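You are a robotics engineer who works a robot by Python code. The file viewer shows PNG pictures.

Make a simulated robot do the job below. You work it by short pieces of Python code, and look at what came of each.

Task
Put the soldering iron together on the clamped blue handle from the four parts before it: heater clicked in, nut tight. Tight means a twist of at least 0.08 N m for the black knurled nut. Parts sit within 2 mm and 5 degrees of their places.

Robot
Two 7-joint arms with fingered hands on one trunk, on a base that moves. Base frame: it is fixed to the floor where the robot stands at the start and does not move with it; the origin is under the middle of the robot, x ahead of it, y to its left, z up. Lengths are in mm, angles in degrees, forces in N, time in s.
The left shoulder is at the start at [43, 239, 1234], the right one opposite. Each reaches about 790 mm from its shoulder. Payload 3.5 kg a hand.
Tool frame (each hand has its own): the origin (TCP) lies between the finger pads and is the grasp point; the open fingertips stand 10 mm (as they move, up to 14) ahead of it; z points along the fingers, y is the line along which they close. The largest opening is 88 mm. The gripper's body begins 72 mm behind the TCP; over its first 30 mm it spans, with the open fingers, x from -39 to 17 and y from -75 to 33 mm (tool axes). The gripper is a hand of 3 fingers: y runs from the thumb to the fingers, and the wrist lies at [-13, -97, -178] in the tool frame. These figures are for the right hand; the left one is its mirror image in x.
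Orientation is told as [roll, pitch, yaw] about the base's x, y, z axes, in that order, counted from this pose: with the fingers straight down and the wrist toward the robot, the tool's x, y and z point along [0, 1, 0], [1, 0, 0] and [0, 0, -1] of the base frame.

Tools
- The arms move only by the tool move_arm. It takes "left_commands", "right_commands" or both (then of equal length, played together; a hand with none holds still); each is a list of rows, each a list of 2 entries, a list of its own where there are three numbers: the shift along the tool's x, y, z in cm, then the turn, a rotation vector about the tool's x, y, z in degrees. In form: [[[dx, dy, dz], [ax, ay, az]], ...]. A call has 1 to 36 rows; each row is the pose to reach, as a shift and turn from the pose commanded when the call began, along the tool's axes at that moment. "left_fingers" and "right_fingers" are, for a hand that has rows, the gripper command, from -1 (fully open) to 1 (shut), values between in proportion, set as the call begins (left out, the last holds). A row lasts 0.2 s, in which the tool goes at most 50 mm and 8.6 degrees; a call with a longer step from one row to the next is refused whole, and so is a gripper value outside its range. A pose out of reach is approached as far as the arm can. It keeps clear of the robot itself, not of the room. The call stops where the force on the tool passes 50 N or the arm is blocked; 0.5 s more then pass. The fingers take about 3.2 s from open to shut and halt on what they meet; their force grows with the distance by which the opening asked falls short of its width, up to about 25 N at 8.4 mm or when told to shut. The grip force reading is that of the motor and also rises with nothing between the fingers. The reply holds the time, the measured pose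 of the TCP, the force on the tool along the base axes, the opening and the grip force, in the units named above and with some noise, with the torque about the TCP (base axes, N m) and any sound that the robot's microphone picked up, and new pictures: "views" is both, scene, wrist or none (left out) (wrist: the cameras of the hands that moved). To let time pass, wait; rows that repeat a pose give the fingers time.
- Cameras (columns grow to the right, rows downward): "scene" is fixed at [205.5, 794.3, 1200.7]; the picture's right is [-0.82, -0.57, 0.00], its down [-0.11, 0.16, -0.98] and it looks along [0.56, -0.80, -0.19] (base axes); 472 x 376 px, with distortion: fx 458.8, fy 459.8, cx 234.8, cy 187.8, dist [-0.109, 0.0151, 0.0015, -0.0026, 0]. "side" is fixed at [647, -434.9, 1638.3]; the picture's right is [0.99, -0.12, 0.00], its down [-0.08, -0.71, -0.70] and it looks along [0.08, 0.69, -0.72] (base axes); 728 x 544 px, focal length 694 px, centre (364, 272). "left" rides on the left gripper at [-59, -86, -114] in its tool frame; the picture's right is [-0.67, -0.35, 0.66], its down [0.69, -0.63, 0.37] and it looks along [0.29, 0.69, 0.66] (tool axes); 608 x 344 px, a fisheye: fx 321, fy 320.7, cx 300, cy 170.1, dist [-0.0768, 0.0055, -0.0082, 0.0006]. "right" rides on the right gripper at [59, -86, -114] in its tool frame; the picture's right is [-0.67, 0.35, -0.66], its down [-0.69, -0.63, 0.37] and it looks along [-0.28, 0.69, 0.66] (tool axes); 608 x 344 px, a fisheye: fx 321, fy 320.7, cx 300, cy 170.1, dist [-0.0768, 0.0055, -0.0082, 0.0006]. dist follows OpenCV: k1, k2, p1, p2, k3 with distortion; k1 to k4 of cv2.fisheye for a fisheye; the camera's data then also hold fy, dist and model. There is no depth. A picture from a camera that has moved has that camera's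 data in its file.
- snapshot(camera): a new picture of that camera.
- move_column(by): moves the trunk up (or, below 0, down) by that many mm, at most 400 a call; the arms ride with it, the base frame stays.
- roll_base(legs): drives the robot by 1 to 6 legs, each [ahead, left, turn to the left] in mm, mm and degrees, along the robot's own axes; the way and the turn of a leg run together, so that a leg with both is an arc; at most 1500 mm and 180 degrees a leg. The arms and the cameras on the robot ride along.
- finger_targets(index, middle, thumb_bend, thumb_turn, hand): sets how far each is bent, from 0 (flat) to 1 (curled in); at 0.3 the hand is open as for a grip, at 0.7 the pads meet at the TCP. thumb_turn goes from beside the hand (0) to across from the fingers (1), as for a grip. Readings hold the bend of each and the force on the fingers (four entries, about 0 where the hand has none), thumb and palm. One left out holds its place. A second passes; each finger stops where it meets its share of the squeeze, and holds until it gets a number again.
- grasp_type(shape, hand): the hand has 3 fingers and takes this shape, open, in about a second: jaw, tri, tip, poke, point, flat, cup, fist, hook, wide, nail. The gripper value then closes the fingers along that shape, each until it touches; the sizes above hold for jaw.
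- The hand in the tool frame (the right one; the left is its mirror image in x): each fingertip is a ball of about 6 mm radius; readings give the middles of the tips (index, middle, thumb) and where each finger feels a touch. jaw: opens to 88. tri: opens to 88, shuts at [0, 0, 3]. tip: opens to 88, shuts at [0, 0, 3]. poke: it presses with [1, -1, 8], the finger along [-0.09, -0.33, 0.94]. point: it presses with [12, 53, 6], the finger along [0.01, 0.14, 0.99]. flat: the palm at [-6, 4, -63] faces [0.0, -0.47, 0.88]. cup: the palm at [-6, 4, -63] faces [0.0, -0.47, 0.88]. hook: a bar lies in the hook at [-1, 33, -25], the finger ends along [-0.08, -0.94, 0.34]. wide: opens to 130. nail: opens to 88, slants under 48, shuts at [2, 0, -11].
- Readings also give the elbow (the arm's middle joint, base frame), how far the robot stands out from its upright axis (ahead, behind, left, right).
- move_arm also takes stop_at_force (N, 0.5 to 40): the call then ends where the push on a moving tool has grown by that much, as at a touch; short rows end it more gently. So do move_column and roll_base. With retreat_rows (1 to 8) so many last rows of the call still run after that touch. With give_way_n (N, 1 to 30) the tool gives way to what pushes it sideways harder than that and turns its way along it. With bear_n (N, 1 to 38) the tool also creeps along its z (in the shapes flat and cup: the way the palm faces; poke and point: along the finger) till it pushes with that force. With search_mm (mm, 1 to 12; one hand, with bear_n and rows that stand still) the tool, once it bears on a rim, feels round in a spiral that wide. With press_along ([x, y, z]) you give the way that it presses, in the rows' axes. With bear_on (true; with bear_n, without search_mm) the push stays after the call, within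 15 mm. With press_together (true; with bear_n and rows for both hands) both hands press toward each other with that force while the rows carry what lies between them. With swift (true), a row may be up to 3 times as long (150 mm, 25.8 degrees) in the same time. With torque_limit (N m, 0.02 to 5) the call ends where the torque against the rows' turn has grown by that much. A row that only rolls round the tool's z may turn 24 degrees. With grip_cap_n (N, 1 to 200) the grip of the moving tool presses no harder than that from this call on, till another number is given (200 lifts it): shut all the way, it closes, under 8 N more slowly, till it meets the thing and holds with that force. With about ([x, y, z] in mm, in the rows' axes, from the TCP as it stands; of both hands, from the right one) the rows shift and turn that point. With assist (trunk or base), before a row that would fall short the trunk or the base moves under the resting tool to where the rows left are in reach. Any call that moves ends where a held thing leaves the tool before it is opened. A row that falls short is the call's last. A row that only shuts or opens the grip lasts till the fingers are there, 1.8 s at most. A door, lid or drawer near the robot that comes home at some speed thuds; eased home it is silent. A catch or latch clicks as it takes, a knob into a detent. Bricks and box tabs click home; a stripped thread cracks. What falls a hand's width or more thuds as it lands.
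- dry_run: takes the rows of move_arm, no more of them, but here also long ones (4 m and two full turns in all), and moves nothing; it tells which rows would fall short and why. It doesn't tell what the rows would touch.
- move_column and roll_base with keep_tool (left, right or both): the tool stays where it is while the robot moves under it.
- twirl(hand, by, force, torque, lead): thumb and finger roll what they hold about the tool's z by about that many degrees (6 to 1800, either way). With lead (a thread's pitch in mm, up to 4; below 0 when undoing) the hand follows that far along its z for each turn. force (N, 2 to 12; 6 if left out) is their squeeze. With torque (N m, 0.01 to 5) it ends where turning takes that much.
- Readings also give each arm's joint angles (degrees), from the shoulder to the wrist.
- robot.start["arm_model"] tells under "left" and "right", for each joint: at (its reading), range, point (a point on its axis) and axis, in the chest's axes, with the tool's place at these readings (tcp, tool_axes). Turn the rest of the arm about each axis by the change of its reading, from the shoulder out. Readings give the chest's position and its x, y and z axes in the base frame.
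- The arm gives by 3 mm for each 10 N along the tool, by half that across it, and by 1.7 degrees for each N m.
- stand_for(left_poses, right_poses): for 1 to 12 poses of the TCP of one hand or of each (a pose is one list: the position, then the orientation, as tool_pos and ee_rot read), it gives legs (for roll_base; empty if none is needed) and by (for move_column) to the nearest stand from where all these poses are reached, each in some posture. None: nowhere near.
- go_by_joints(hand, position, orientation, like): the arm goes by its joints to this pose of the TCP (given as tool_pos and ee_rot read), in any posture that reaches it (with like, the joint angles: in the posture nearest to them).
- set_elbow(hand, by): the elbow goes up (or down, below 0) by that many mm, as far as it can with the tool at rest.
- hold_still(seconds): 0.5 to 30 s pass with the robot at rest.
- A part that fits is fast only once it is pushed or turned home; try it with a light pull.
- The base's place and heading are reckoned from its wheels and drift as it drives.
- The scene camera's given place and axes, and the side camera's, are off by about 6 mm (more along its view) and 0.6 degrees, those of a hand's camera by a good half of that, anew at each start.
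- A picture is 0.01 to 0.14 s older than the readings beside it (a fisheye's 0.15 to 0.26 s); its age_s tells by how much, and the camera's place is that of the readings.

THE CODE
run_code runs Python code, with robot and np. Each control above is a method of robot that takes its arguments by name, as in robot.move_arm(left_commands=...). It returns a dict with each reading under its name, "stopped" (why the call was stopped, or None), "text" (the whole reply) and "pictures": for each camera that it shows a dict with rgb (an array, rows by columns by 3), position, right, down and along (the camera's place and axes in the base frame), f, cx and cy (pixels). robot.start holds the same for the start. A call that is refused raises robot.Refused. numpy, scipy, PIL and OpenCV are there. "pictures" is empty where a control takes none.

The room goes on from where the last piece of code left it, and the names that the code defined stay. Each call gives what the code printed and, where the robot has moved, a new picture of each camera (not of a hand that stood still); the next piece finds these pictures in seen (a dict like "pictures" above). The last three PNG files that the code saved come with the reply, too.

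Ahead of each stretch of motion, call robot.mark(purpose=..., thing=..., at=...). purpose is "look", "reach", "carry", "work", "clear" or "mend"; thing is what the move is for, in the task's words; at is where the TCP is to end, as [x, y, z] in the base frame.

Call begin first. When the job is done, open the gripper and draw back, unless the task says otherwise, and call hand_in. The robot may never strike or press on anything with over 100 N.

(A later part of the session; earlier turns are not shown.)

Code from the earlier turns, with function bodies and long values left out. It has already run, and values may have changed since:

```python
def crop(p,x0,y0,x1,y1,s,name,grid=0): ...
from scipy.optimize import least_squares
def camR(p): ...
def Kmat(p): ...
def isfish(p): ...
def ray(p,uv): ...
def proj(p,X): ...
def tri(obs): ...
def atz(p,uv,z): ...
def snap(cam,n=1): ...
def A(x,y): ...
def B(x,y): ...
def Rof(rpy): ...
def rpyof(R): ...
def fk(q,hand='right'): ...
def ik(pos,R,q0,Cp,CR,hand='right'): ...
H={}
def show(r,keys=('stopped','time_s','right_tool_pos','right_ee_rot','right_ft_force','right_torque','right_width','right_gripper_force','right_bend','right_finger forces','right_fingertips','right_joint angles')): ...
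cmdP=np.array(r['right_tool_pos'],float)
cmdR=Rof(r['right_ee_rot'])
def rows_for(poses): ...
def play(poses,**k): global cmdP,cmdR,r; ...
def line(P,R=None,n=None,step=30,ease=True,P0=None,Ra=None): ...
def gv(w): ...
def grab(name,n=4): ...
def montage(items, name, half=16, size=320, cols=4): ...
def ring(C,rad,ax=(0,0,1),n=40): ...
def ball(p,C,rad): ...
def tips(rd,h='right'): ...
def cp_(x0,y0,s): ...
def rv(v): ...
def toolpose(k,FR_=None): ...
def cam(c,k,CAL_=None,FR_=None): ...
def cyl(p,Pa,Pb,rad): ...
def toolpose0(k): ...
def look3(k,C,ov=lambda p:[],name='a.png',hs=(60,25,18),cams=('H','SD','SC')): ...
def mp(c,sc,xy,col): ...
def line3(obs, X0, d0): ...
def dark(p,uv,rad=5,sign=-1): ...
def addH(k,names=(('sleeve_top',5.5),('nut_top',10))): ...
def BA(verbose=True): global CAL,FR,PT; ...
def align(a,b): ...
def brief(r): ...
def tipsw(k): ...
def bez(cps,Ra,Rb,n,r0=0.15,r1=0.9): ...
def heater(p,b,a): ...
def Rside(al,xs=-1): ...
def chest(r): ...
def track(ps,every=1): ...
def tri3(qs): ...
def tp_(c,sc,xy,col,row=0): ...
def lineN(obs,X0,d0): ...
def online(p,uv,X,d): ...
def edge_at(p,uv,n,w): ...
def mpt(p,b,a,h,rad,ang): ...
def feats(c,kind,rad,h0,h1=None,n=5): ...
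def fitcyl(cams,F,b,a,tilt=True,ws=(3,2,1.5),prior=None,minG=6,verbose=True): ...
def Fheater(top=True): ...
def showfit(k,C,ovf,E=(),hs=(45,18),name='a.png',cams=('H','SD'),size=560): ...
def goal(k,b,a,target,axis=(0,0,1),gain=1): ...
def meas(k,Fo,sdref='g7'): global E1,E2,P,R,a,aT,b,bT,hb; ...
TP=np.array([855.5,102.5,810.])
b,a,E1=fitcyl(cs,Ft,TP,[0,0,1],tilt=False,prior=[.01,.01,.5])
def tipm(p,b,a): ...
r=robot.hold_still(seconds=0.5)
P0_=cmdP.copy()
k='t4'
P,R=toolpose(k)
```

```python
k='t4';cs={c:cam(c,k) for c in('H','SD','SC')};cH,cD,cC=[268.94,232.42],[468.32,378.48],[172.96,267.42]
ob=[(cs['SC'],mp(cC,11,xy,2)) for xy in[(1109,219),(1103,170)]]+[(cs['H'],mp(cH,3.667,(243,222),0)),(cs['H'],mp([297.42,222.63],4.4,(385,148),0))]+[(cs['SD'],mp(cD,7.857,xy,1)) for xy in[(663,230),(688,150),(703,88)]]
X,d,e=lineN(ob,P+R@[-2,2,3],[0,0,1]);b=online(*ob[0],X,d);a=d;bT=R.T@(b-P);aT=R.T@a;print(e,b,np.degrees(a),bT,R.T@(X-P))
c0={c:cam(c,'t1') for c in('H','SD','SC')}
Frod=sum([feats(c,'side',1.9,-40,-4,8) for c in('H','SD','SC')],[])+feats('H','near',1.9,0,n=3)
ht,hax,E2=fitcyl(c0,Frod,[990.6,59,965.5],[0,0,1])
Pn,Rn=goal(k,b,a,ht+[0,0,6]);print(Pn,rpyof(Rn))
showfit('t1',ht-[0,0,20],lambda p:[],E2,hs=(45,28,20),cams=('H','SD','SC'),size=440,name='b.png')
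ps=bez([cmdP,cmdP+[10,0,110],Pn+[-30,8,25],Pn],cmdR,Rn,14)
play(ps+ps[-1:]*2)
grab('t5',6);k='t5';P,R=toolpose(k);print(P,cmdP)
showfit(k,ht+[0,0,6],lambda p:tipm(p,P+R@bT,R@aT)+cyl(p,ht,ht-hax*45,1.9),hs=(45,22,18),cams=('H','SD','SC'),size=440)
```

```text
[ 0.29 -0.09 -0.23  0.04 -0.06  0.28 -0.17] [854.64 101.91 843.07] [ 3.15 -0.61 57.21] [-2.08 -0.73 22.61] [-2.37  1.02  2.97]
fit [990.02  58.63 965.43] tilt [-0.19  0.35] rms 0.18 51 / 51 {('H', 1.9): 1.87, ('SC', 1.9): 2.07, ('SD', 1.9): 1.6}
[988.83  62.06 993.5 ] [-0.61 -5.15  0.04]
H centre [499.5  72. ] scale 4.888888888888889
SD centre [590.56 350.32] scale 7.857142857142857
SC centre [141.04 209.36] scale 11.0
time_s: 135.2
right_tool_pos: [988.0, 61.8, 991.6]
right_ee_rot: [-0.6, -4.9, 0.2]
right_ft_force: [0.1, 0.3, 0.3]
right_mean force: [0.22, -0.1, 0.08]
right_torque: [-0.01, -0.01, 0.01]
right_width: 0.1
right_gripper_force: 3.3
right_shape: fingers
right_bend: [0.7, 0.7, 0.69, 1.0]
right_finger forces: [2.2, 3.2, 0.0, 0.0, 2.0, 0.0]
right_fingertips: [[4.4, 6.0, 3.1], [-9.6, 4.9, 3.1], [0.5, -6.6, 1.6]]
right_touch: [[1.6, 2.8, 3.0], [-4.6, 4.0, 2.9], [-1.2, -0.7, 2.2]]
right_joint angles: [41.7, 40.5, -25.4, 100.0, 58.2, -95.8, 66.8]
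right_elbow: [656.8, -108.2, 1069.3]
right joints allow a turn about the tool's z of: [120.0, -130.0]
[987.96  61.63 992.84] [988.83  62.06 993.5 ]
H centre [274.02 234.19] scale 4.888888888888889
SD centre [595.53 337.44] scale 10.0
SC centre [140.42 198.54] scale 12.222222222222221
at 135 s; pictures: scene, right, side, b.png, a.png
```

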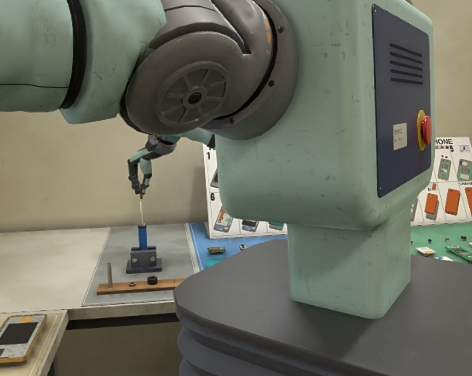

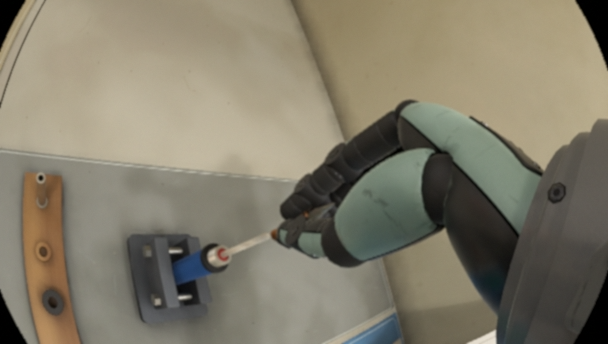

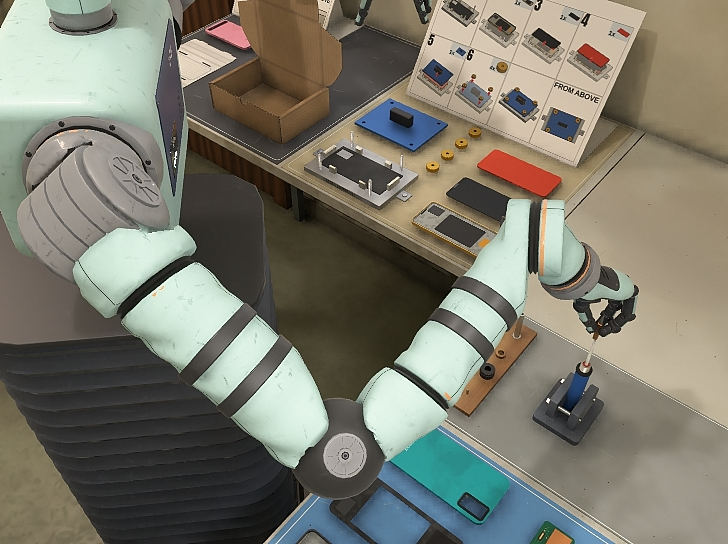

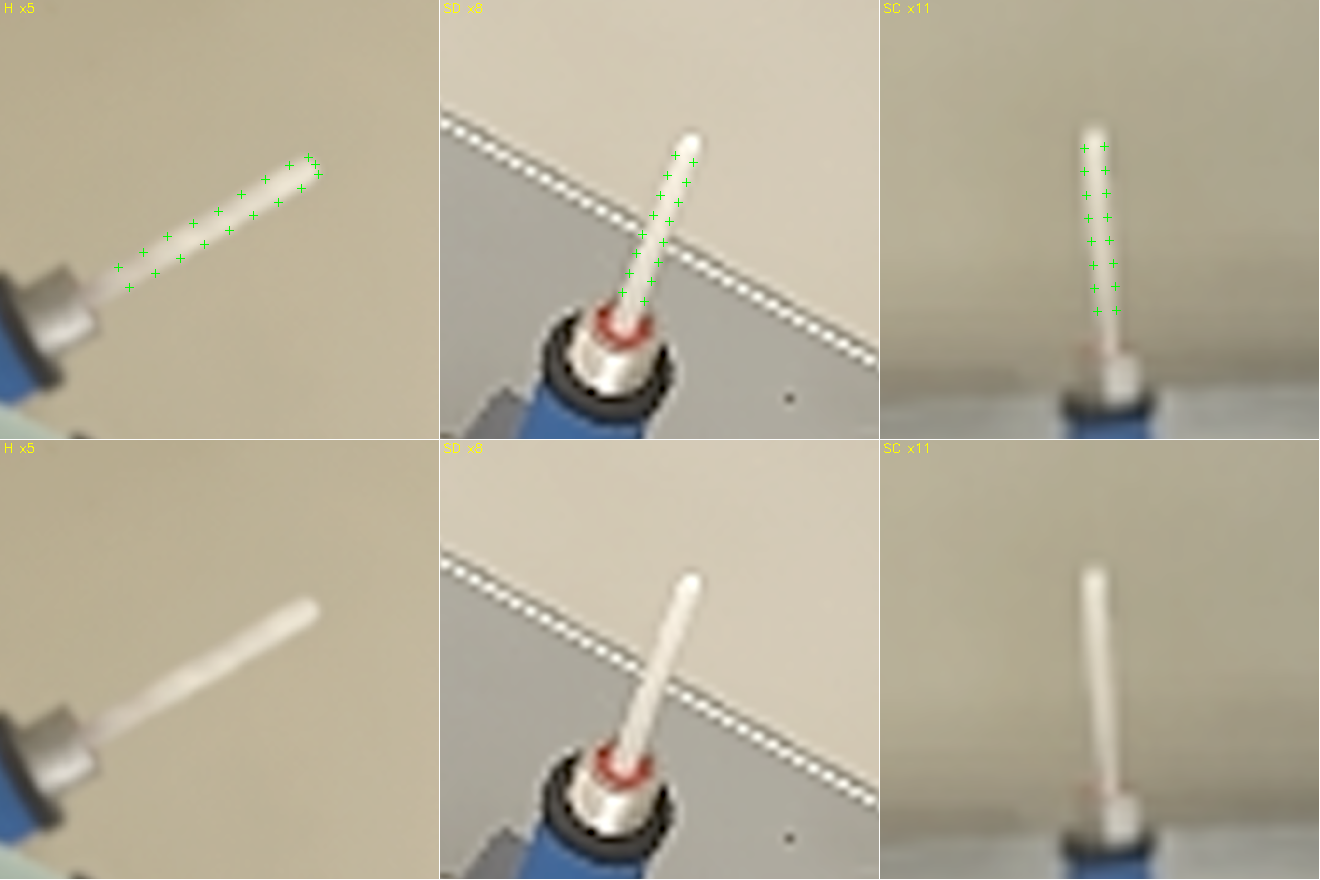

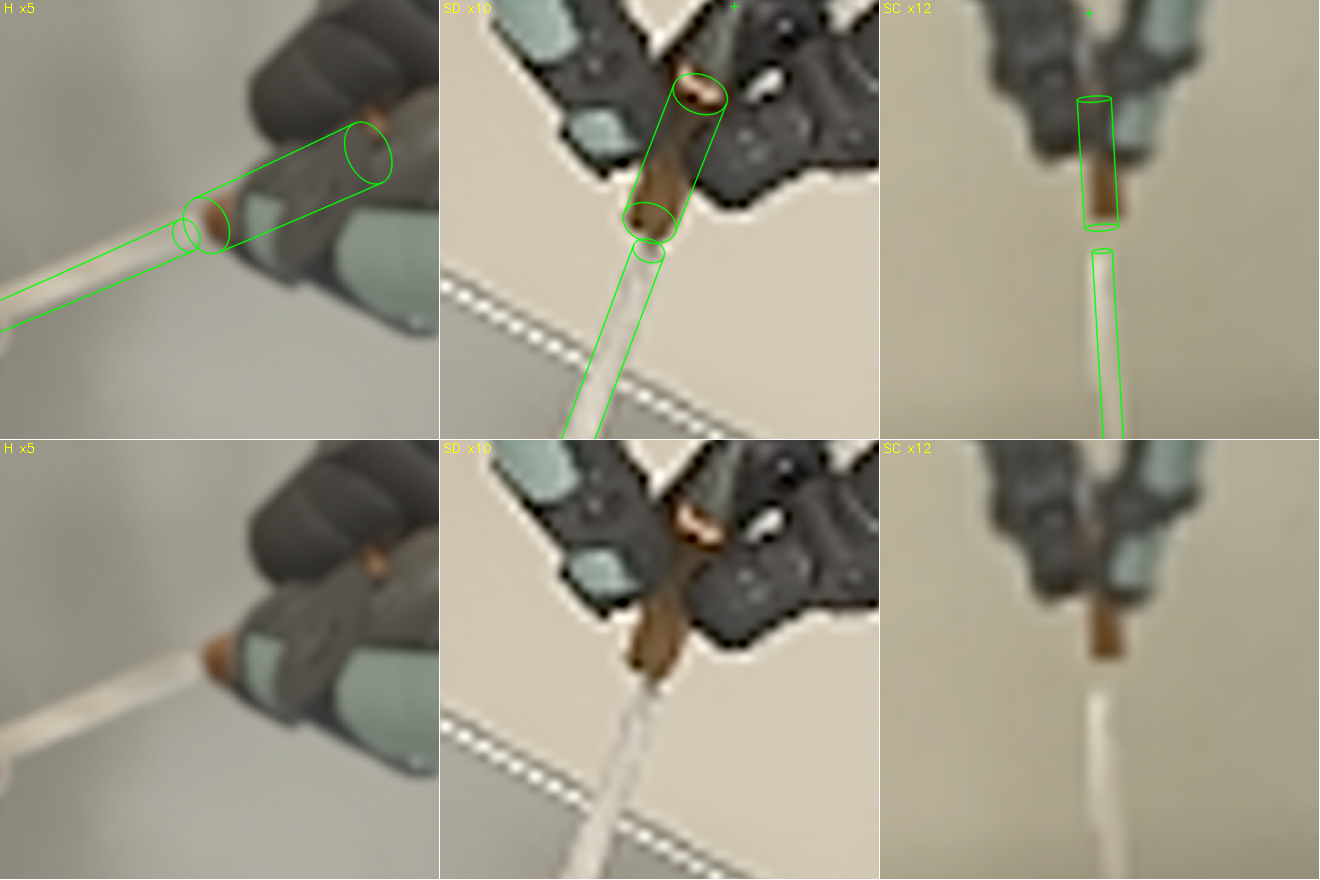

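```python
def arc(c,rad,h,lim,n,mid=0): return [(c,'rim',rad,h,mid+t) for t in np.linspace(-lim,lim,n)]
Ftip=arc('H',3.15,0,1.2,11)+feats('SD','side',3.15,0.5,7,6)+arc('SD',3.15,0,1.2,7)+feats('SC','near',3.15,0,n=3)
def rodfit(k,hmax=-4):
    cs={'H':cam('H',k),'SD':cam('SD','t1'),'SC':cam('SC','t1')}
    F=feats('H','side',1.9,-36,hmax,14)+feats('SD','side',1.9,-42,-3,20)+feats('SC','near',1.9,0,n=3)
    return fitcyl(cs,F,ht,[0,0,1])
k='t5';cs={c:cam(c,k) for c in('H','SD','SC')};P,R=toolpose(k)
b,a,E1=fitcyl(cs,Ftip,P+R@bT+[0,0,2],R@aT,tilt=False,ws=(2,1.5,1.2))
h2,ha2,E2=rodfit(k);print('REL',b-h2,R.T@(b-P))
showfit(k,ht+[0,0,6],lambda p:tipm(p,b,a)+[proj(p,[h2+ha2*s for s in range(-40,41,5)])],E1+E2,hs=(30,16,14),cams=('H','SD','SC'),size=440)
```

```text
fit [988.84  58.73 972.27] tilt [ 0.22 -0.16] rms 0.18 33 / 33 {('H', 3.15): 2.45, ('SC', 3.15): 3.04, ('SD', 3.15): 3.09}
fit [990.51  59.42 965.6 ] tilt [-0.49  0.07] rms 0.15 71 / 71 {('H', 1.9): 1.99, ('SC', 1.9): 1.82, ('SD', 1.9): 1.59}
REL [-1.67 -0.69  6.68] [-2.67 -0.88 20.59]
H centre [274.02 234.19] scale 7.333333333333333
SD centre [595.53 337.44] scale 13.75
SC centre [140.42 198.54] scale 15.714285714285714
at 135 s; pictures: a.png
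```

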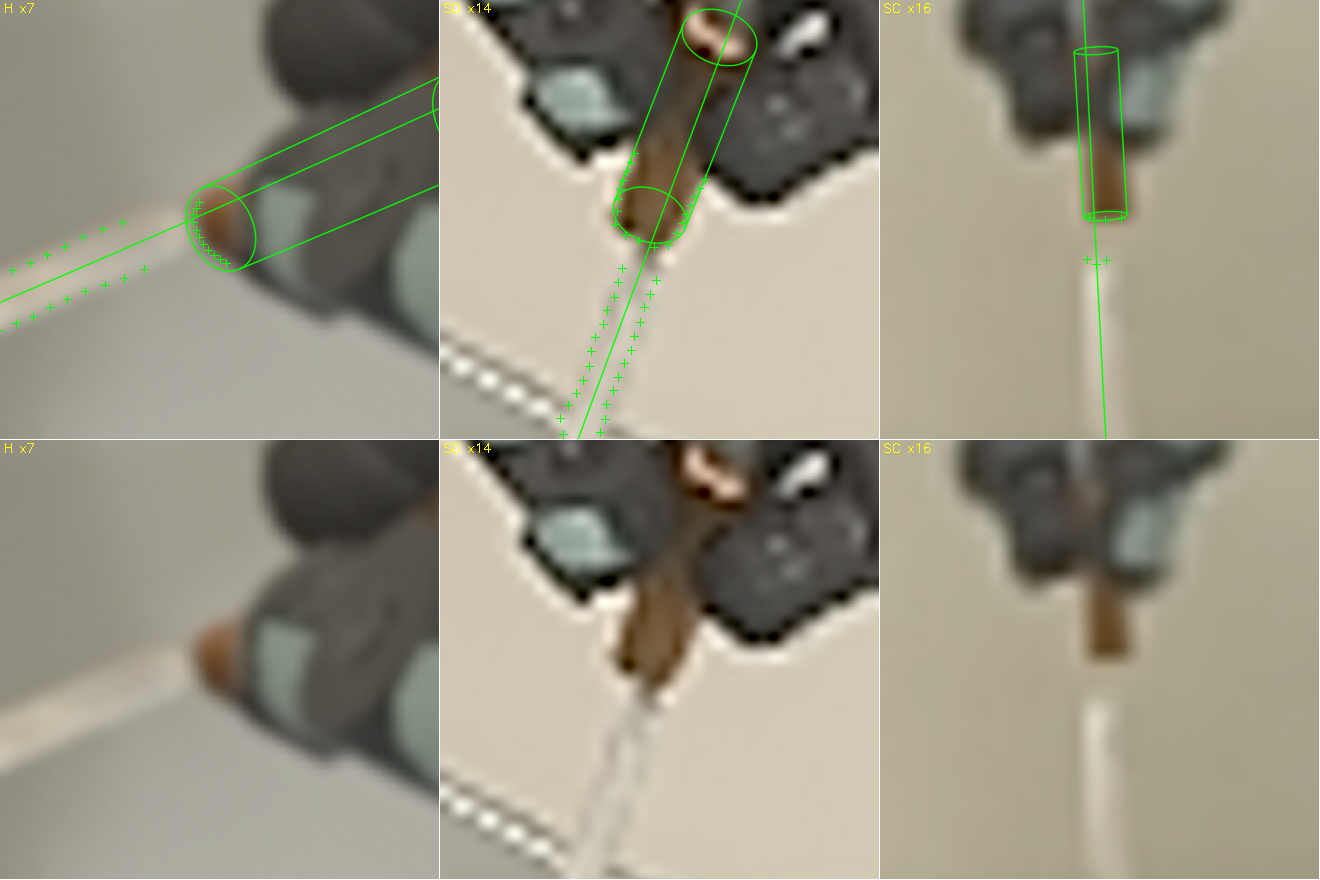

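```python
p=cs['H']
def arcfit(p,b,a,rad,angs,hs=(),ws=(2.5,2,1.5)):
    v=p['position']-b;v-=a*(v@a);v/=np.linalg.norm(v);s=np.cross(a,v);x=np.zeros(2)
    for w in ws:
        bb=b+s*x[0]+a*x[1];E=[]
        for h,ang in [(0,t) for t in angs]+list(hs):
            uv=proj(p,mpt(p,bb,a,h,rad,ang));t=proj(p,mpt(p,bb,a,h+.1,rad,ang) if h else mpt(p,bb,a,h,rad,ang+.02))-uv;n=np.array([-t[1],t[0]])/np.linalg.norm(t)
            d,g=edge_at(p,uv,n,w);E.append((h,ang,uv+d*n,n))
        so=least_squares(lambda y:[n@(proj(p,mpt(p,b+s*y[0]+a*y[1],a,h,rad,ang))-uv) for h,ang,uv,n in E],x+1e-3);x=so.x
    print('lateral',x[0],'along',s,'axial',x[1],'rms',np.sqrt(np.mean(so.fun**2)));return b+s*x[0]+a*x[1],[e[2] for e in E]
bb,E=arcfit(p,b+a*1,a,3.1,np.linspace(-1.5,1.5,15))
q=dict(p);im=p['rgb'].astype(float);q['rgb']=np.repeat(np.clip((im[...,0]-im[...,2])*4,0,255)[...,None],3,2).astype(np.uint8)
c=proj(p,bb)
montage([(p,c,'t5',tipm(p,bb,a)+E+[proj(p,[h2+ha2*s for s in range(-40,41,5)])],16),(p,c,'',[],16),(q,c,'r-b',[],16),(H['t4'],c,'t4',[],16)],'a.png',size=440,cols=2)
```

```text
lateral 0.32882957148348185 along [-0.53 -0.85 -0.  ] axial -0.14451348980437737 rms 0.5025612106511856
at 135 s; pictures: a.png
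```

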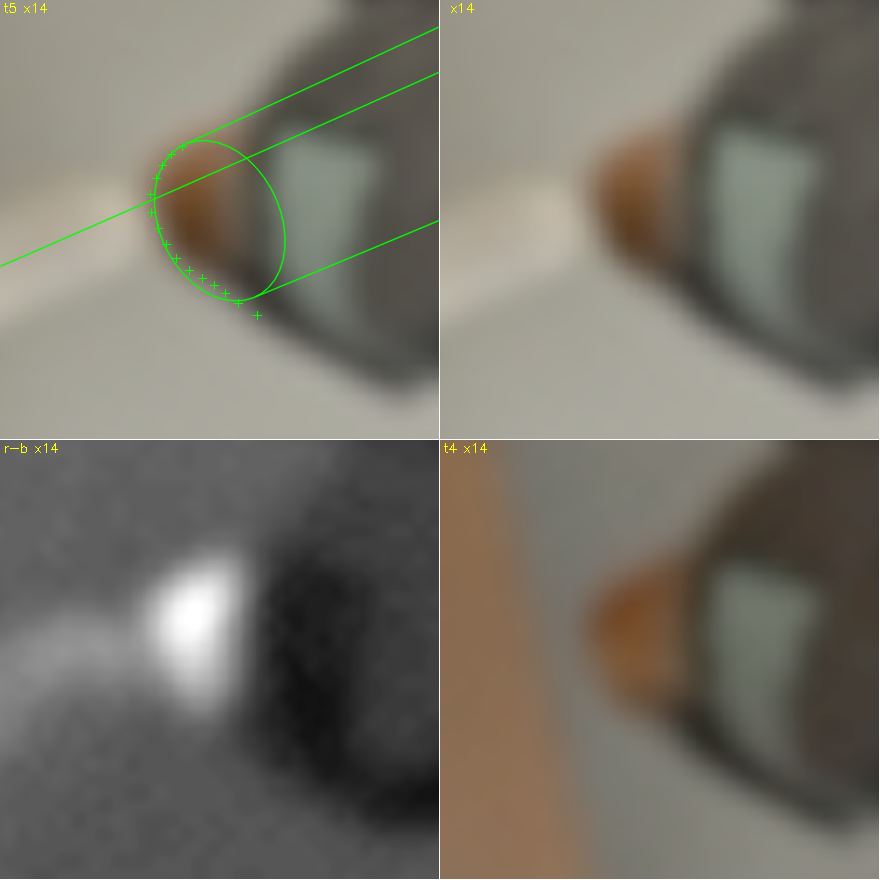

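```python
for kk in('t4','t5'):
    q=dict(p);im=H[kk]['rgb'].astype(float);q['rgb']=np.repeat(np.clip((im[...,0]-im[...,1]+10)*4,0,255)[...,None],3,2)
    bb,E=arcfit(q,b+a*1,a,3.1,np.linspace(-1.55,0.6,13),[(.7,-np.pi/2),(1.4,-np.pi/2)]);print(bb-h2)
    q['rgb']=H[kk]['rgb'];b2,E_=arcfit(q,b+a*1,a,3.1,np.linspace(-1.55,0.6,13),[(.7,-np.pi/2),(1.4,-np.pi/2)]);print(b2-h2)
bs,_,_=fitcyl(cs,feats('SC','side',3.15,1.5,9,6)+feats('SD','side',3.15,0.5,7,8)+feats('SC','near',3.15,0,n=3),b,a,tilt=False,ws=(1.2,1.2))
hs_,_,_=fitcyl({c:cam(c,'t1') for c in('SD','SC')},feats('SC','side',1.9,-42,-3,20)+feats('SD','side',1.9,-42,-3,20)+feats('SC','near',1.9,0,n=3),ht,[0,0,1]);print(bs-hs_)
montage([(p,c,'t5',tipm(p,bb,a)+E+[proj(p,[h2+ha2*s for s in range(-40,41,5)])],16),(H['t4'],c,'t4',tipm(p,bb,a),16)],'a.png',size=440,cols=2)
```

```text
lateral -0.0853494850294276 along [-0.53 -0.85 -0.  ] axial -0.20994575406965643 rms 0.10569875604971014
[-1.62 -0.62  7.47]
lateral 0.007409702683160649 along [-0.53 -0.85 -0.  ] axial -0.22540576111634525 rms 0.15889968366082677
[-1.67 -0.7   7.45]
lateral -0.008199587888659354 along [-0.53 -0.85 -0.  ] axial 0.21083874893629093 rms 0.09273902114080512
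[-1.66 -0.69  7.89]
lateral 0.1757473618880592 along [-0.53 -0.85 -0.  ] axial -0.1734363596168913 rms 0.1981986612269018
[-1.76 -0.84  7.51]
fit [988.32  58.11 972.35] tilt [ 0.22 -0.16] rms 0.19 31 / 31 {('SC', 3.15): 3.23, ('SD', 3.15): 3.0}
fit [990.39  59.28 965.72] tilt [0.42 1.48] rms 0.13 83 / 83 {('SC', 1.9): 2.08, ('SD', 1.9): 1.6}
[-2.07 -1.17  6.63]
at 135 s; pictures: a.png
```

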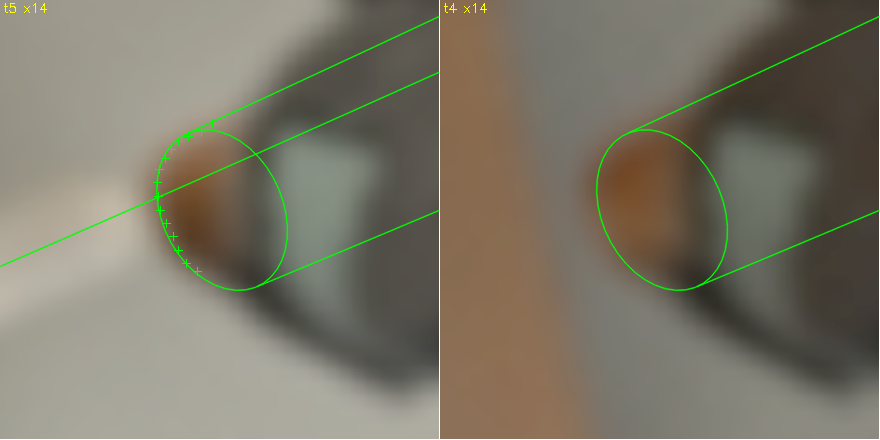

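```python
bT=R.T@(h2+[-1.68,-0.7,7.2]-P)
Pn=cmdP+[1.7,0.72,-5.3]
play([((cmdP+Pn)/2,cmdR),(Pn,cmdR),(Pn,cmdR),(Pn,cmdR)],stop_at_force=2)
def relmeas(k,FSD,rad,target=None,hmax=-7):
    global P,R,b,a,h2,ha2
    grab(k,6);cs={c:cam(c,k) for c in('H','SD','SC')};P,R=toolpose(k);a=R@aT
    bh=P+R@bT
    bs,_,E1=fitcyl(cs,FSD,bh,a,tilt=False,ws=(1.5,1.2),prior=[.05,.05,.05])
    h2,ha2,E2=(target or rodfit)(k,hmax)
    def perp(c): v=cs[c]['position']-bh;return np.array([-v[1],v[0]])/np.hypot(*v[:2])
    M=np.array([perp('H'),perp('SD')]);rel=np.linalg.solve(M,[M[0]@(bh-h2)[:2],M[1]@(bs-h2)[:2]])
    print('REL',rel,'z',(bh-h2)[2],(bs-h2)[2],'| tool-only',(bh-h2)[:2])
    b=np.r_[h2[:2]+rel,bs[2]];return rel,E1+E2
FSDtip=feats('SD','side',3.15,0.5,7,8)+arc('SD',3.15,0,1.2,7)+feats('SC','near',3.15,0,n=3)
rel,E=relmeas('t6',FSDtip,3.15);k='t6'
showfit(k,ht+[0,0,2],lambda p:tipm(p,b,a)+[proj(p,[h2+ha2*s for s in range(-40,41,5)])],E,hs=(30,16,14),cams=('H','SD','SC'),size=440)
```

```text
time_s: 136.2
right_tool_pos: [989.5, 62.8, 987.2]
right_ee_rot: [-0.6, -4.9, 0.2]
right_ft_force: [0.5, 0.0, 0.0]
right_mean force: [0.18, -0.46, -0.14]
right_torque: [-0.03, 0.0, 0.0]
right_width: 0.1
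right_gripper_force: 3.7
right_shape: fingers
right_bend: [0.7, 0.7, 0.69, 1.0]
right_finger forces: [2.2, 3.3, 0.0, 0.0, 1.8, 0.0]
right_fingertips: [[4.4, 6.0, 3.1], [-9.6, 4.9, 3.1], [0.5, -6.6, 1.6]]
right_touch: [[1.3, 2.9, 3.4], [-4.2, 3.8, 3.1], [-1.1, -0.6, 1.4]]
right_joint angles: [41.7, 40.1, -25.8, 99.1, 57.3, -94.8, 66.3]
right_elbow: [656.7, -106.5, 1065.5]
right joints allow a turn about the tool's z of: [120.0, -130.0]
fit [990.66  59.79 967.05] tilt [ 0.3  -0.18] rms 0.09 26 / 26 {('SC', 3.15): 3.09, ('SD', 3.15): 3.01}
fit [990.49  59.39 965.6 ] tilt [-0.43  0.16] rms 0.14 71 / 71 {('H', 1.9): 2.01, ('SC', 1.9): 1.82, ('SD', 1.9): 1.59}
REL [0.26 0.53] z 1.8667419908020975 1.4576670085323258 | tool-only [-0.02  0.7 ]
H centre [276.39 237.37] scale 7.333333333333333
SD centre [594.75 339.45] scale 13.75
SC centre [140.52 200.21] scale 15.714285714285714
at 136 s; pictures: scene, right, side, a.png
```

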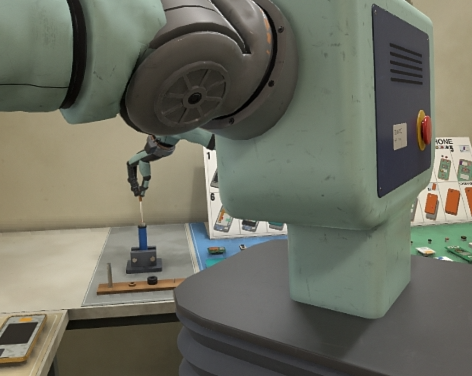

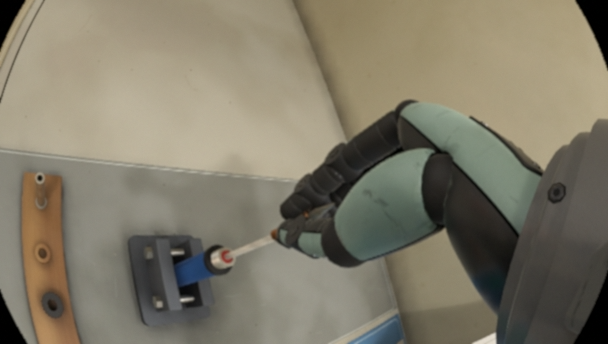

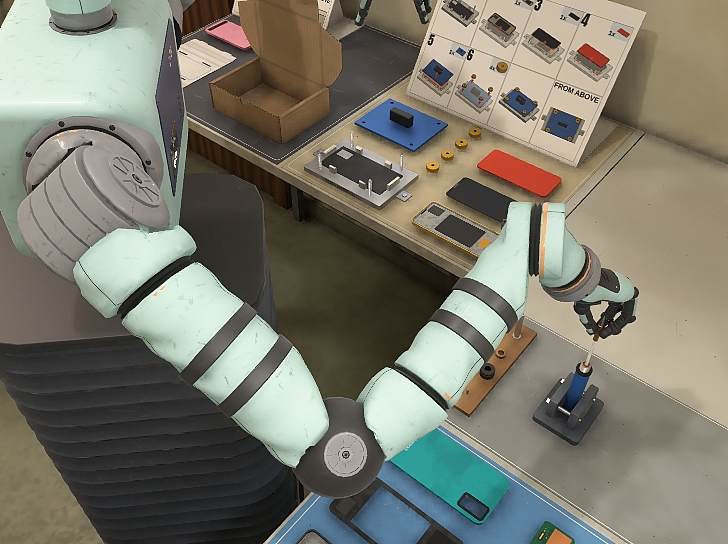

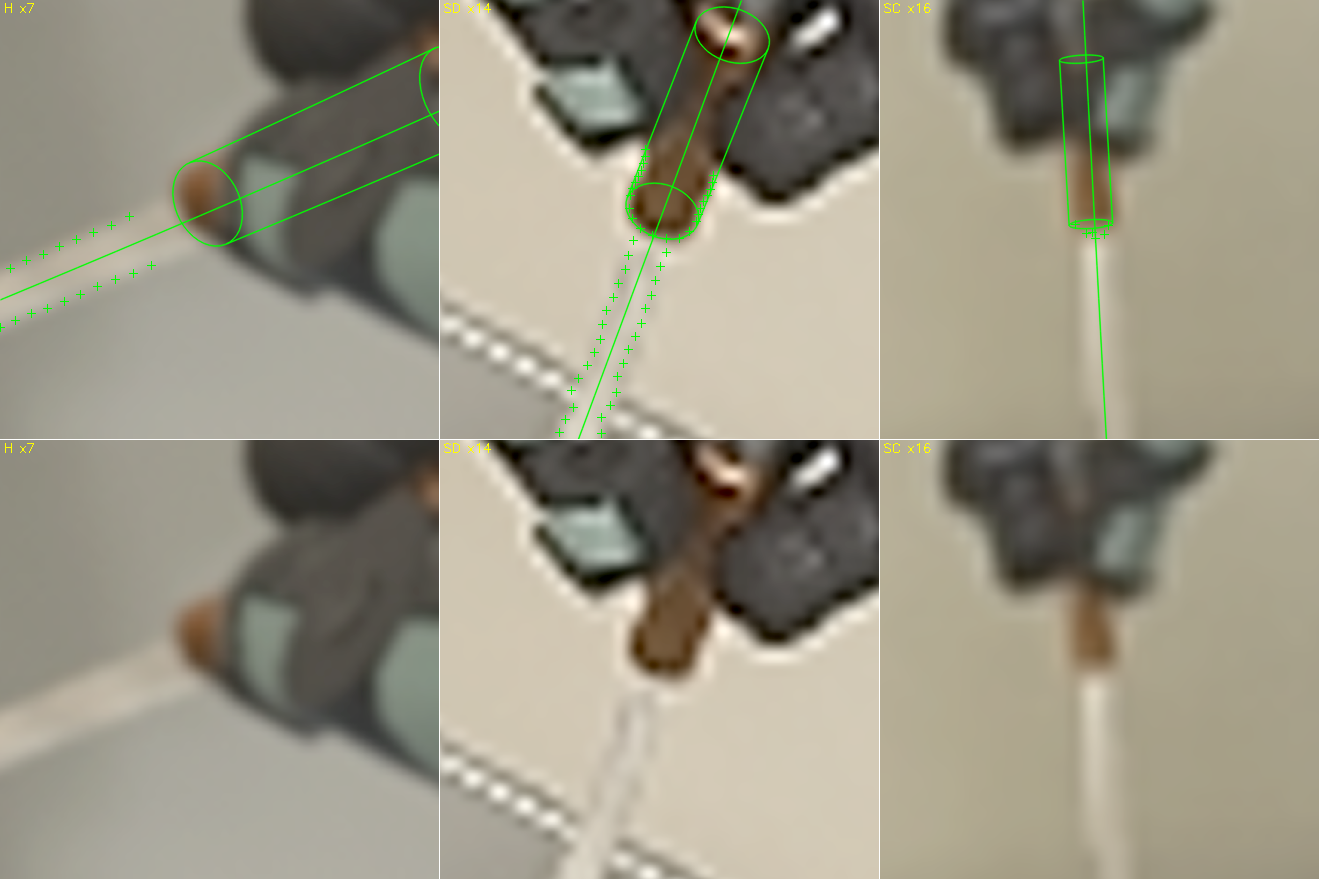

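```python
P0_=cmdP+[-0.25,-0.5,0]
play([(P0_+[0,0,-z],cmdR) for z in(0.5,1.2,2.2,3.2,4.2,5,5,5)],stop_at_force=1.8)
rel,E=relmeas('t7',FSDtip,3.15,hmax=-12);k='t7'
showfit(k,ht+[0,0,0],lambda p:tipm(p,b,a)+[proj(p,[h2+ha2*s for s in range(-40,41,5)])],E,hs=(30,16,14),cams=('H','SD','SC'),size=440)
```

```text
time_s: 138.0
right_tool_pos: [988.6, 62.2, 982.1]
right_ee_rot: [-0.6, -4.9, 0.2]
right_ft_force: [1.5, 0.8, -0.2]
right_mean force: [-0.03, 0.01, -0.69]
right_torque: [0.0, -0.02, 0.0]
right_width: 0.1
right_gripper_force: 3.7
right_shape: fingers
right_bend: [0.7, 0.7, 0.69, 1.0]
right_finger forces: [2.2, 3.3, 0.0, 0.0, 2.0, 0.1]
right_fingertips: [[4.4, 6.0, 3.1], [-9.6, 4.9, 3.1], [0.5, -6.6, 1.6]]
right_touch: [[1.1, 3.1, 2.9], [-4.5, 4.1, 3.1], [-1.2, -1.6, 2.3]]
right_joint angles: [41.2, 40.0, -26.0, 98.9, 56.5, -93.8, 65.9]
right_elbow: [653.5, -111.9, 1066.2]
right joints allow a turn about the tool's z of: [120.0, -130.0]
fit [990.19  58.64 962.36] tilt [ 0.22 -0.2 ] rms 0.07 26 / 26 {('SC', 3.15): 3.12, ('SD', 3.15): 3.0}
fit [990.44  59.33 965.6 ] tilt [-0.36  0.28] rms 0.15 71 / 71 {('H', 1.9): 1.96, ('SC', 1.9): 1.82, ('SD', 1.9): 1.59}
REL [ 0.06 -0.25] z -3.3435687122427 -3.2447450299645197 | tool-only [-0.4   0.04]
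H centre [279.63 234.2 ] scale 7.333333333333333
SD centre [594.36 340.46] scale 13.75
SC centre [140.57 201.05] scale 15.714285714285714
at 138 s; pictures: scene, right, side, a.png
```

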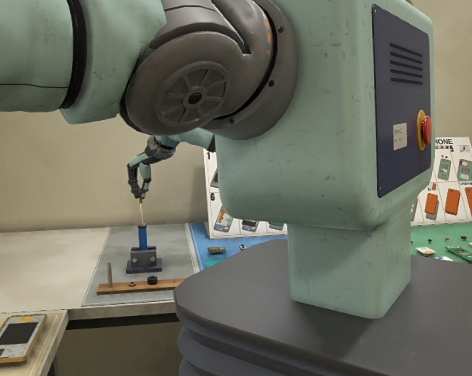

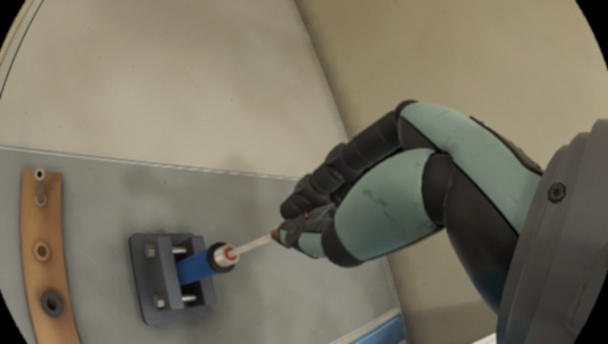

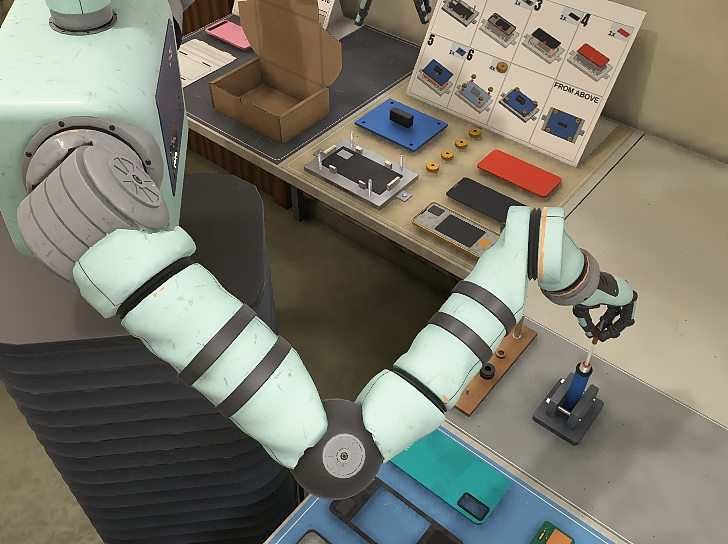

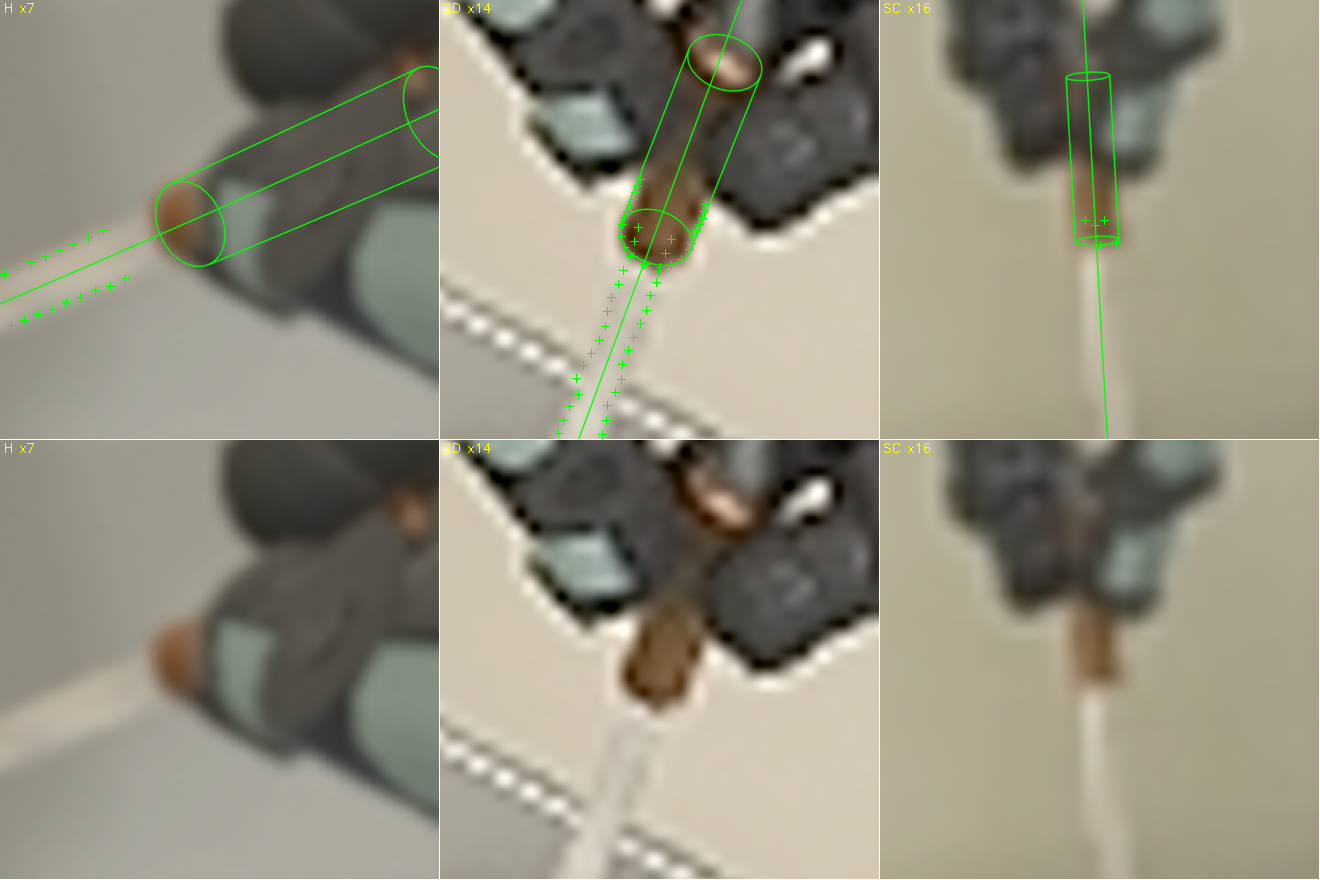

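```python
P0_=cmdP+[0.1,0.1,0]
play([(P0_+[0,0,-z],cmdR) for z in(3,7,11,14,16,17.5,19,20.5,22)],stop_at_force=2.5)
rel,E=relmeas('t8',FSDtip,3.15,hmax=-30);k='t8'
showfit(k,ht+[0,0,-15],lambda p:tipm(p,b,a),[],hs=(50,30,20),cams=('H','SD','SC'),size=440)
```

```text
time_s: 140.0
right_tool_pos: [990.4, 61.3, 960.9]
right_ee_rot: [-0.6, -4.9, 0.2]
right_ft_force: [-0.7, -0.2, 1.3]
right_torque: [-0.01, -0.03, 0.01]
right_width: 0.1
right_gripper_force: 3.7
right_shape: fingers
right_bend: [0.7, 0.7, 0.69, 1.0]
right_finger forces: [2.1, 3.2, 0.1, 0.1, 2.0, 0.1]
right_fingertips: [[4.4, 6.0, 3.1], [-9.6, 4.9, 3.1], [0.5, -6.6, 1.6]]
right_touch: [[1.4, 2.9, 2.6], [-5.6, 3.5, 3.1], [-0.9, -1.5, 1.9]]
right_joint angles: [39.5, 39.3, -27.0, 97.5, 53.5, -90.1, 64.4]
right_elbow: [646.9, -110.0, 1059.5]
right joints allow a turn about the tool's z of: [120.0, -130.0]
fit [990.52  58.77 941.14] tilt [ 0.21 -0.18] rms 0.20 26 / 26 {('SC', 3.15): 3.16, ('SD', 3.15): 3.01}
fit [990.29  59.12 965.61] tilt [-0.69 -0.2 ] rms 0.14 71 / 71 {('H', 1.9): 1.95, ('SC', 1.9): 1.82, ('SD', 1.9): 1.59}
REL [ 0.15 -0.45] z -24.25191614820335 -24.472265305870224 | tool-only [ 0.66 -0.77]
H centre [285.18 230.97] scale 4.4
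SD centre [591.5  347.89] scale 7.333333333333333
SC centre [140.92 207.29] scale 11.0
at 140 s; pictures: scene, right, side, a.png
```

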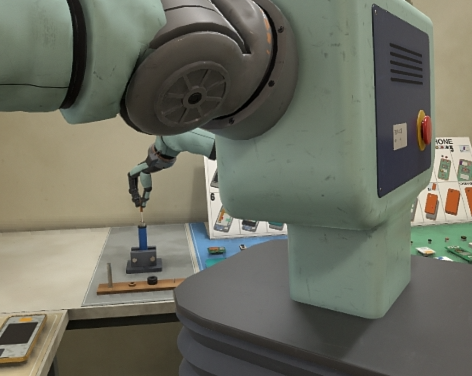

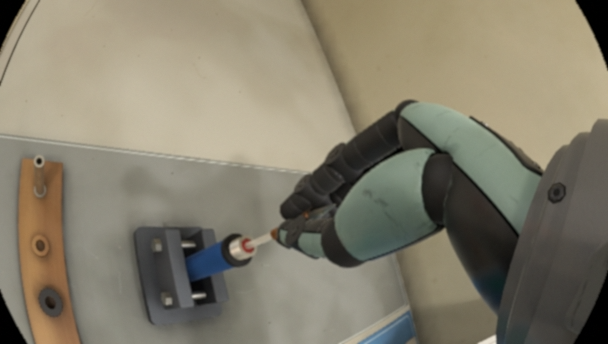

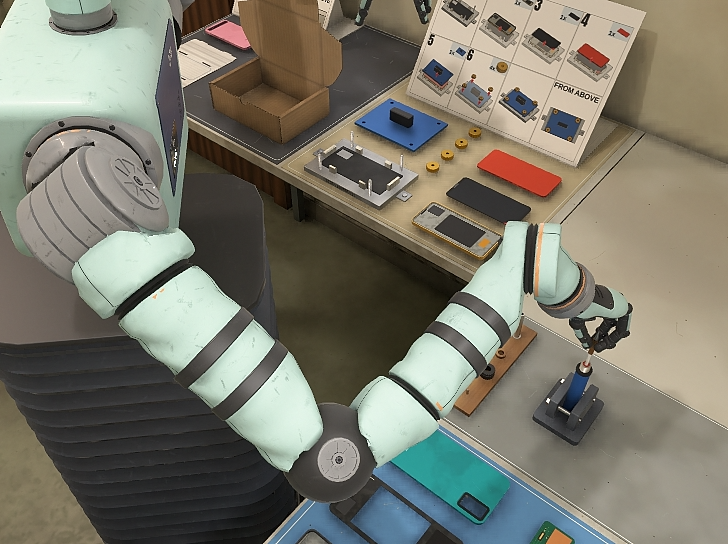

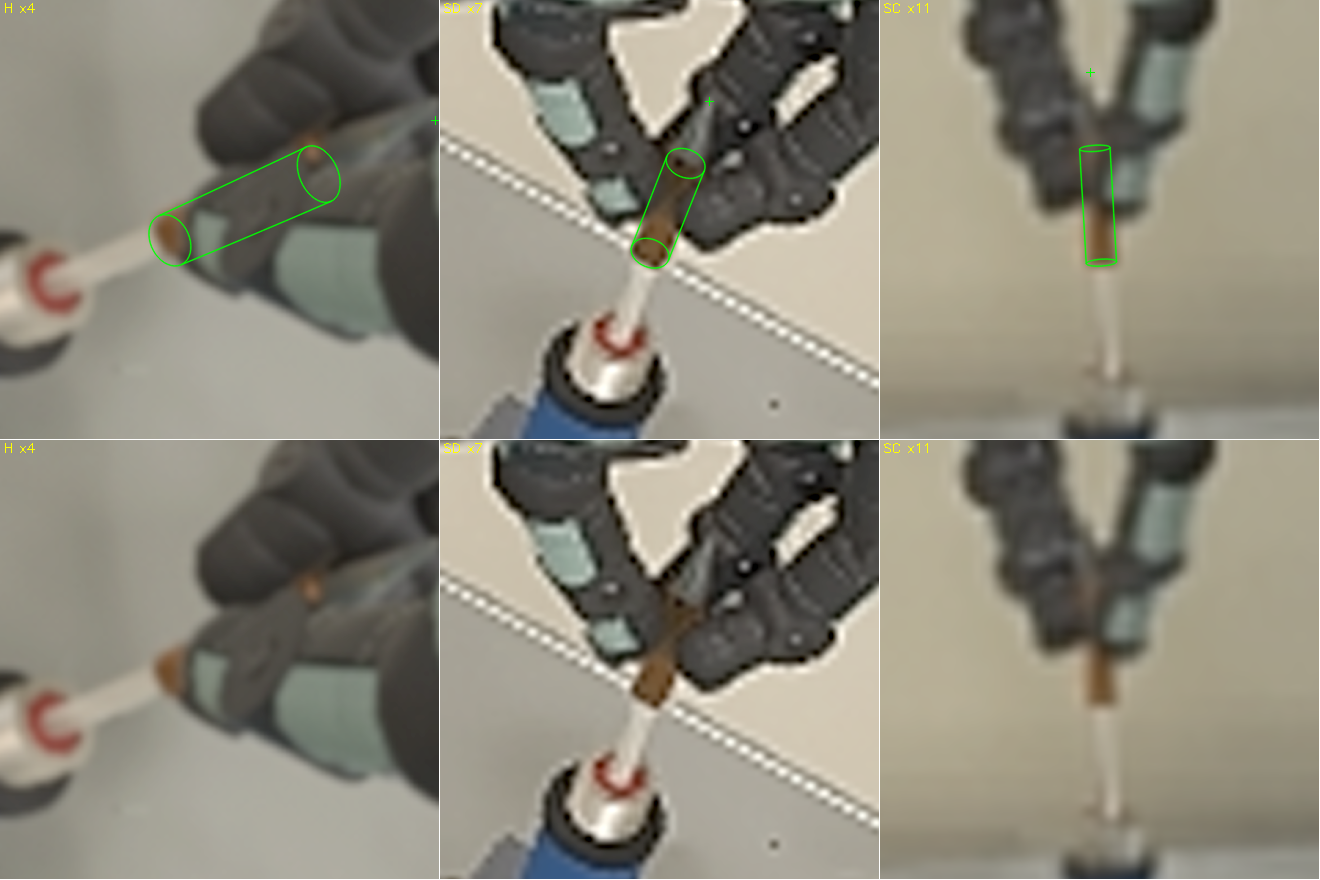

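```python
robot.mark(purpose="clear",thing="copper tip",at=(cmdP+[0,0,42]).round(0).tolist())
P0_=cmdP.copy()
play([(P0_,cmdR)]*4+[(P0_+[0,0,z],cmdR) for z in(6,20,36,42)],right_fingers=gv(18))
grab('t9',4)
SL=np.array([954.2,196.1,810.])
robot.mark(purpose="reach",thing="sleeve",at=[953,198,845])
Pn=SL+[-1.5,2,35]+[0.5,0.6,-1.2];Rn=Rof([0,-3,0])
Pa=Pn+[0,0,36]
ps=bez([cmdP,cmdP+[-10,60,10],Pa+[0,0,70],Pa+[0,0,30],Pa],cmdR,Rn,11)
ps=ps[:-1]+line(Pn,Rn,n=4,P0=ps[-2][0],Ra=Rn,ease=False)[:1]+[(Pn+[0,0,z],Rn) for z in(16,6,0,0)]
print([p[0].round(0) for p in ps])
play(ps)
grab('s0');k='s0';cs={c:cam(c,k) for c in('H','SD','SC')};P,R=toolpose(k)
Fs=feats('H','side',4.3,42,50,4)+feats('SD','side',4.3,5,25,6)+feats('SC','side',4.3,5,22,6)
b,a,E1=fitcyl(cs,Fs,SL,[0,0,1],tilt=False,prior=[.01,.01,.5]);print(P,cmdP,R.T@(b+[0,0,32]-P))
def slv(p,b,a): return cyl(p,b+a*52,b+a,4.3)+[proj(p,ring(b+a*.5,6,a))]
showfit(k,SL+[0,0,28],lambda p:slv(p,b,a)+[ball(p,t,5.5) for t in tipsw(k)],E1,hs=(60,26,18),cams=('H','SD','SC'),size=440)
showfit(k,ht+[0,0,-15],lambda p:tipm(p,np.array([990.4,59.1,941.1]),np.array([0,0,1.])),[],hs=(80,30,20),cams=('H','SD','SC'),size=440,name='b.png')
```

```text
time_s: 142.9
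right_tool_pos: [988.1, 61.6, 1002.0]
right_ee_rot: [-0.6, -4.9, 0.2]
right_ft_force: [0.8, 0.1, 0.4]
right_torque: [0.0, -0.01, -0.01]
right_width: 19.7
right_gripper_force: 0.0
right_shape: jaw
right_bend: [0.62, 0.62, 0.61, 1.0]
right_finger forces: [0.1, 0.0, 0.0, 0.1, 0.0, 0.0]
right_fingertips: [[4.2, 14.6, 3.2], [-9.0, 14.5, 2.7], [0.2, -14.7, 2.6]]
right_joint angles: [42.7, 40.6, -24.9, 100.2, 59.5, -97.4, 67.2]
right_elbow: [657.0, -108.1, 1071.2]
right joints allow a turn about the tool's z of: [120.0, -130.0]
[array([ 989.,   68., 1004.]), array([ 986.,   84., 1004.]), array([981., 107., 998.]), array([973., 135., 985.]), array([966., 160., 966.]), array([959., 180., 943.]), array([956., 192., 922.]), array([954., 197., 904.]), array([953., 199., 891.]), array([953., 199., 883.]), array([953., 199., 873.]), array([953., 199., 860.]), array([953., 199., 850.]), array([953., 199., 844.]), array([953., 199., 844.])]
time_s: 146.3
right_tool_pos: [951.6, 199.2, 841.7]
right_ee_rot: [0.0, -3.2, 0.0]
right_ft_force: [0.0, 0.0, 0.5]
right_torque: [-0.01, 0.0, -0.01]
right_width: 19.7
right_gripper_force: 0.2
right_shape: jaw
right_bend: [0.62, 0.62, 0.61, 1.0]
right_finger forces: [0.0, 0.0, 0.0, 0.0, 0.1, 0.0]
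right_fingertips: [[4.2, 14.6, 3.2], [-9.0, 14.5, 2.7], [0.2, -14.7, 2.6]]
right_joint angles: [38.6, 22.9, -44.9, 87.9, 32.8, -83.9, 79.3]
right_elbow: [651.2, -25.3, 1011.2]
right joints allow a turn about the tool's z of: [100.0, -120.0]
fit [954.19 196.17 810.  ] tilt [0. 0.] rms 0.32 32 / 32 {('H', 4.3): 4.45, ('SC', 4.3): 4.15, ('SD', 4.3): 4.37}
[951.96 199.17 842.04] [953.2 198.7 843.8] [-3.01  2.22  0.16]
H centre [296.85 223.84] scale 3.6666666666666665
SD centre [519.07 323.71] scale 8.461538461538462
SC centre [109.06 273.82] scale 12.222222222222221
H centre [557.52 245.68] scale 2.75
SD centre [591.5  347.89] scale 7.333333333333333
SC centre [140.92 207.29] scale 11.0
at 146 s; pictures: scene, right, side, a.png, b.png
```

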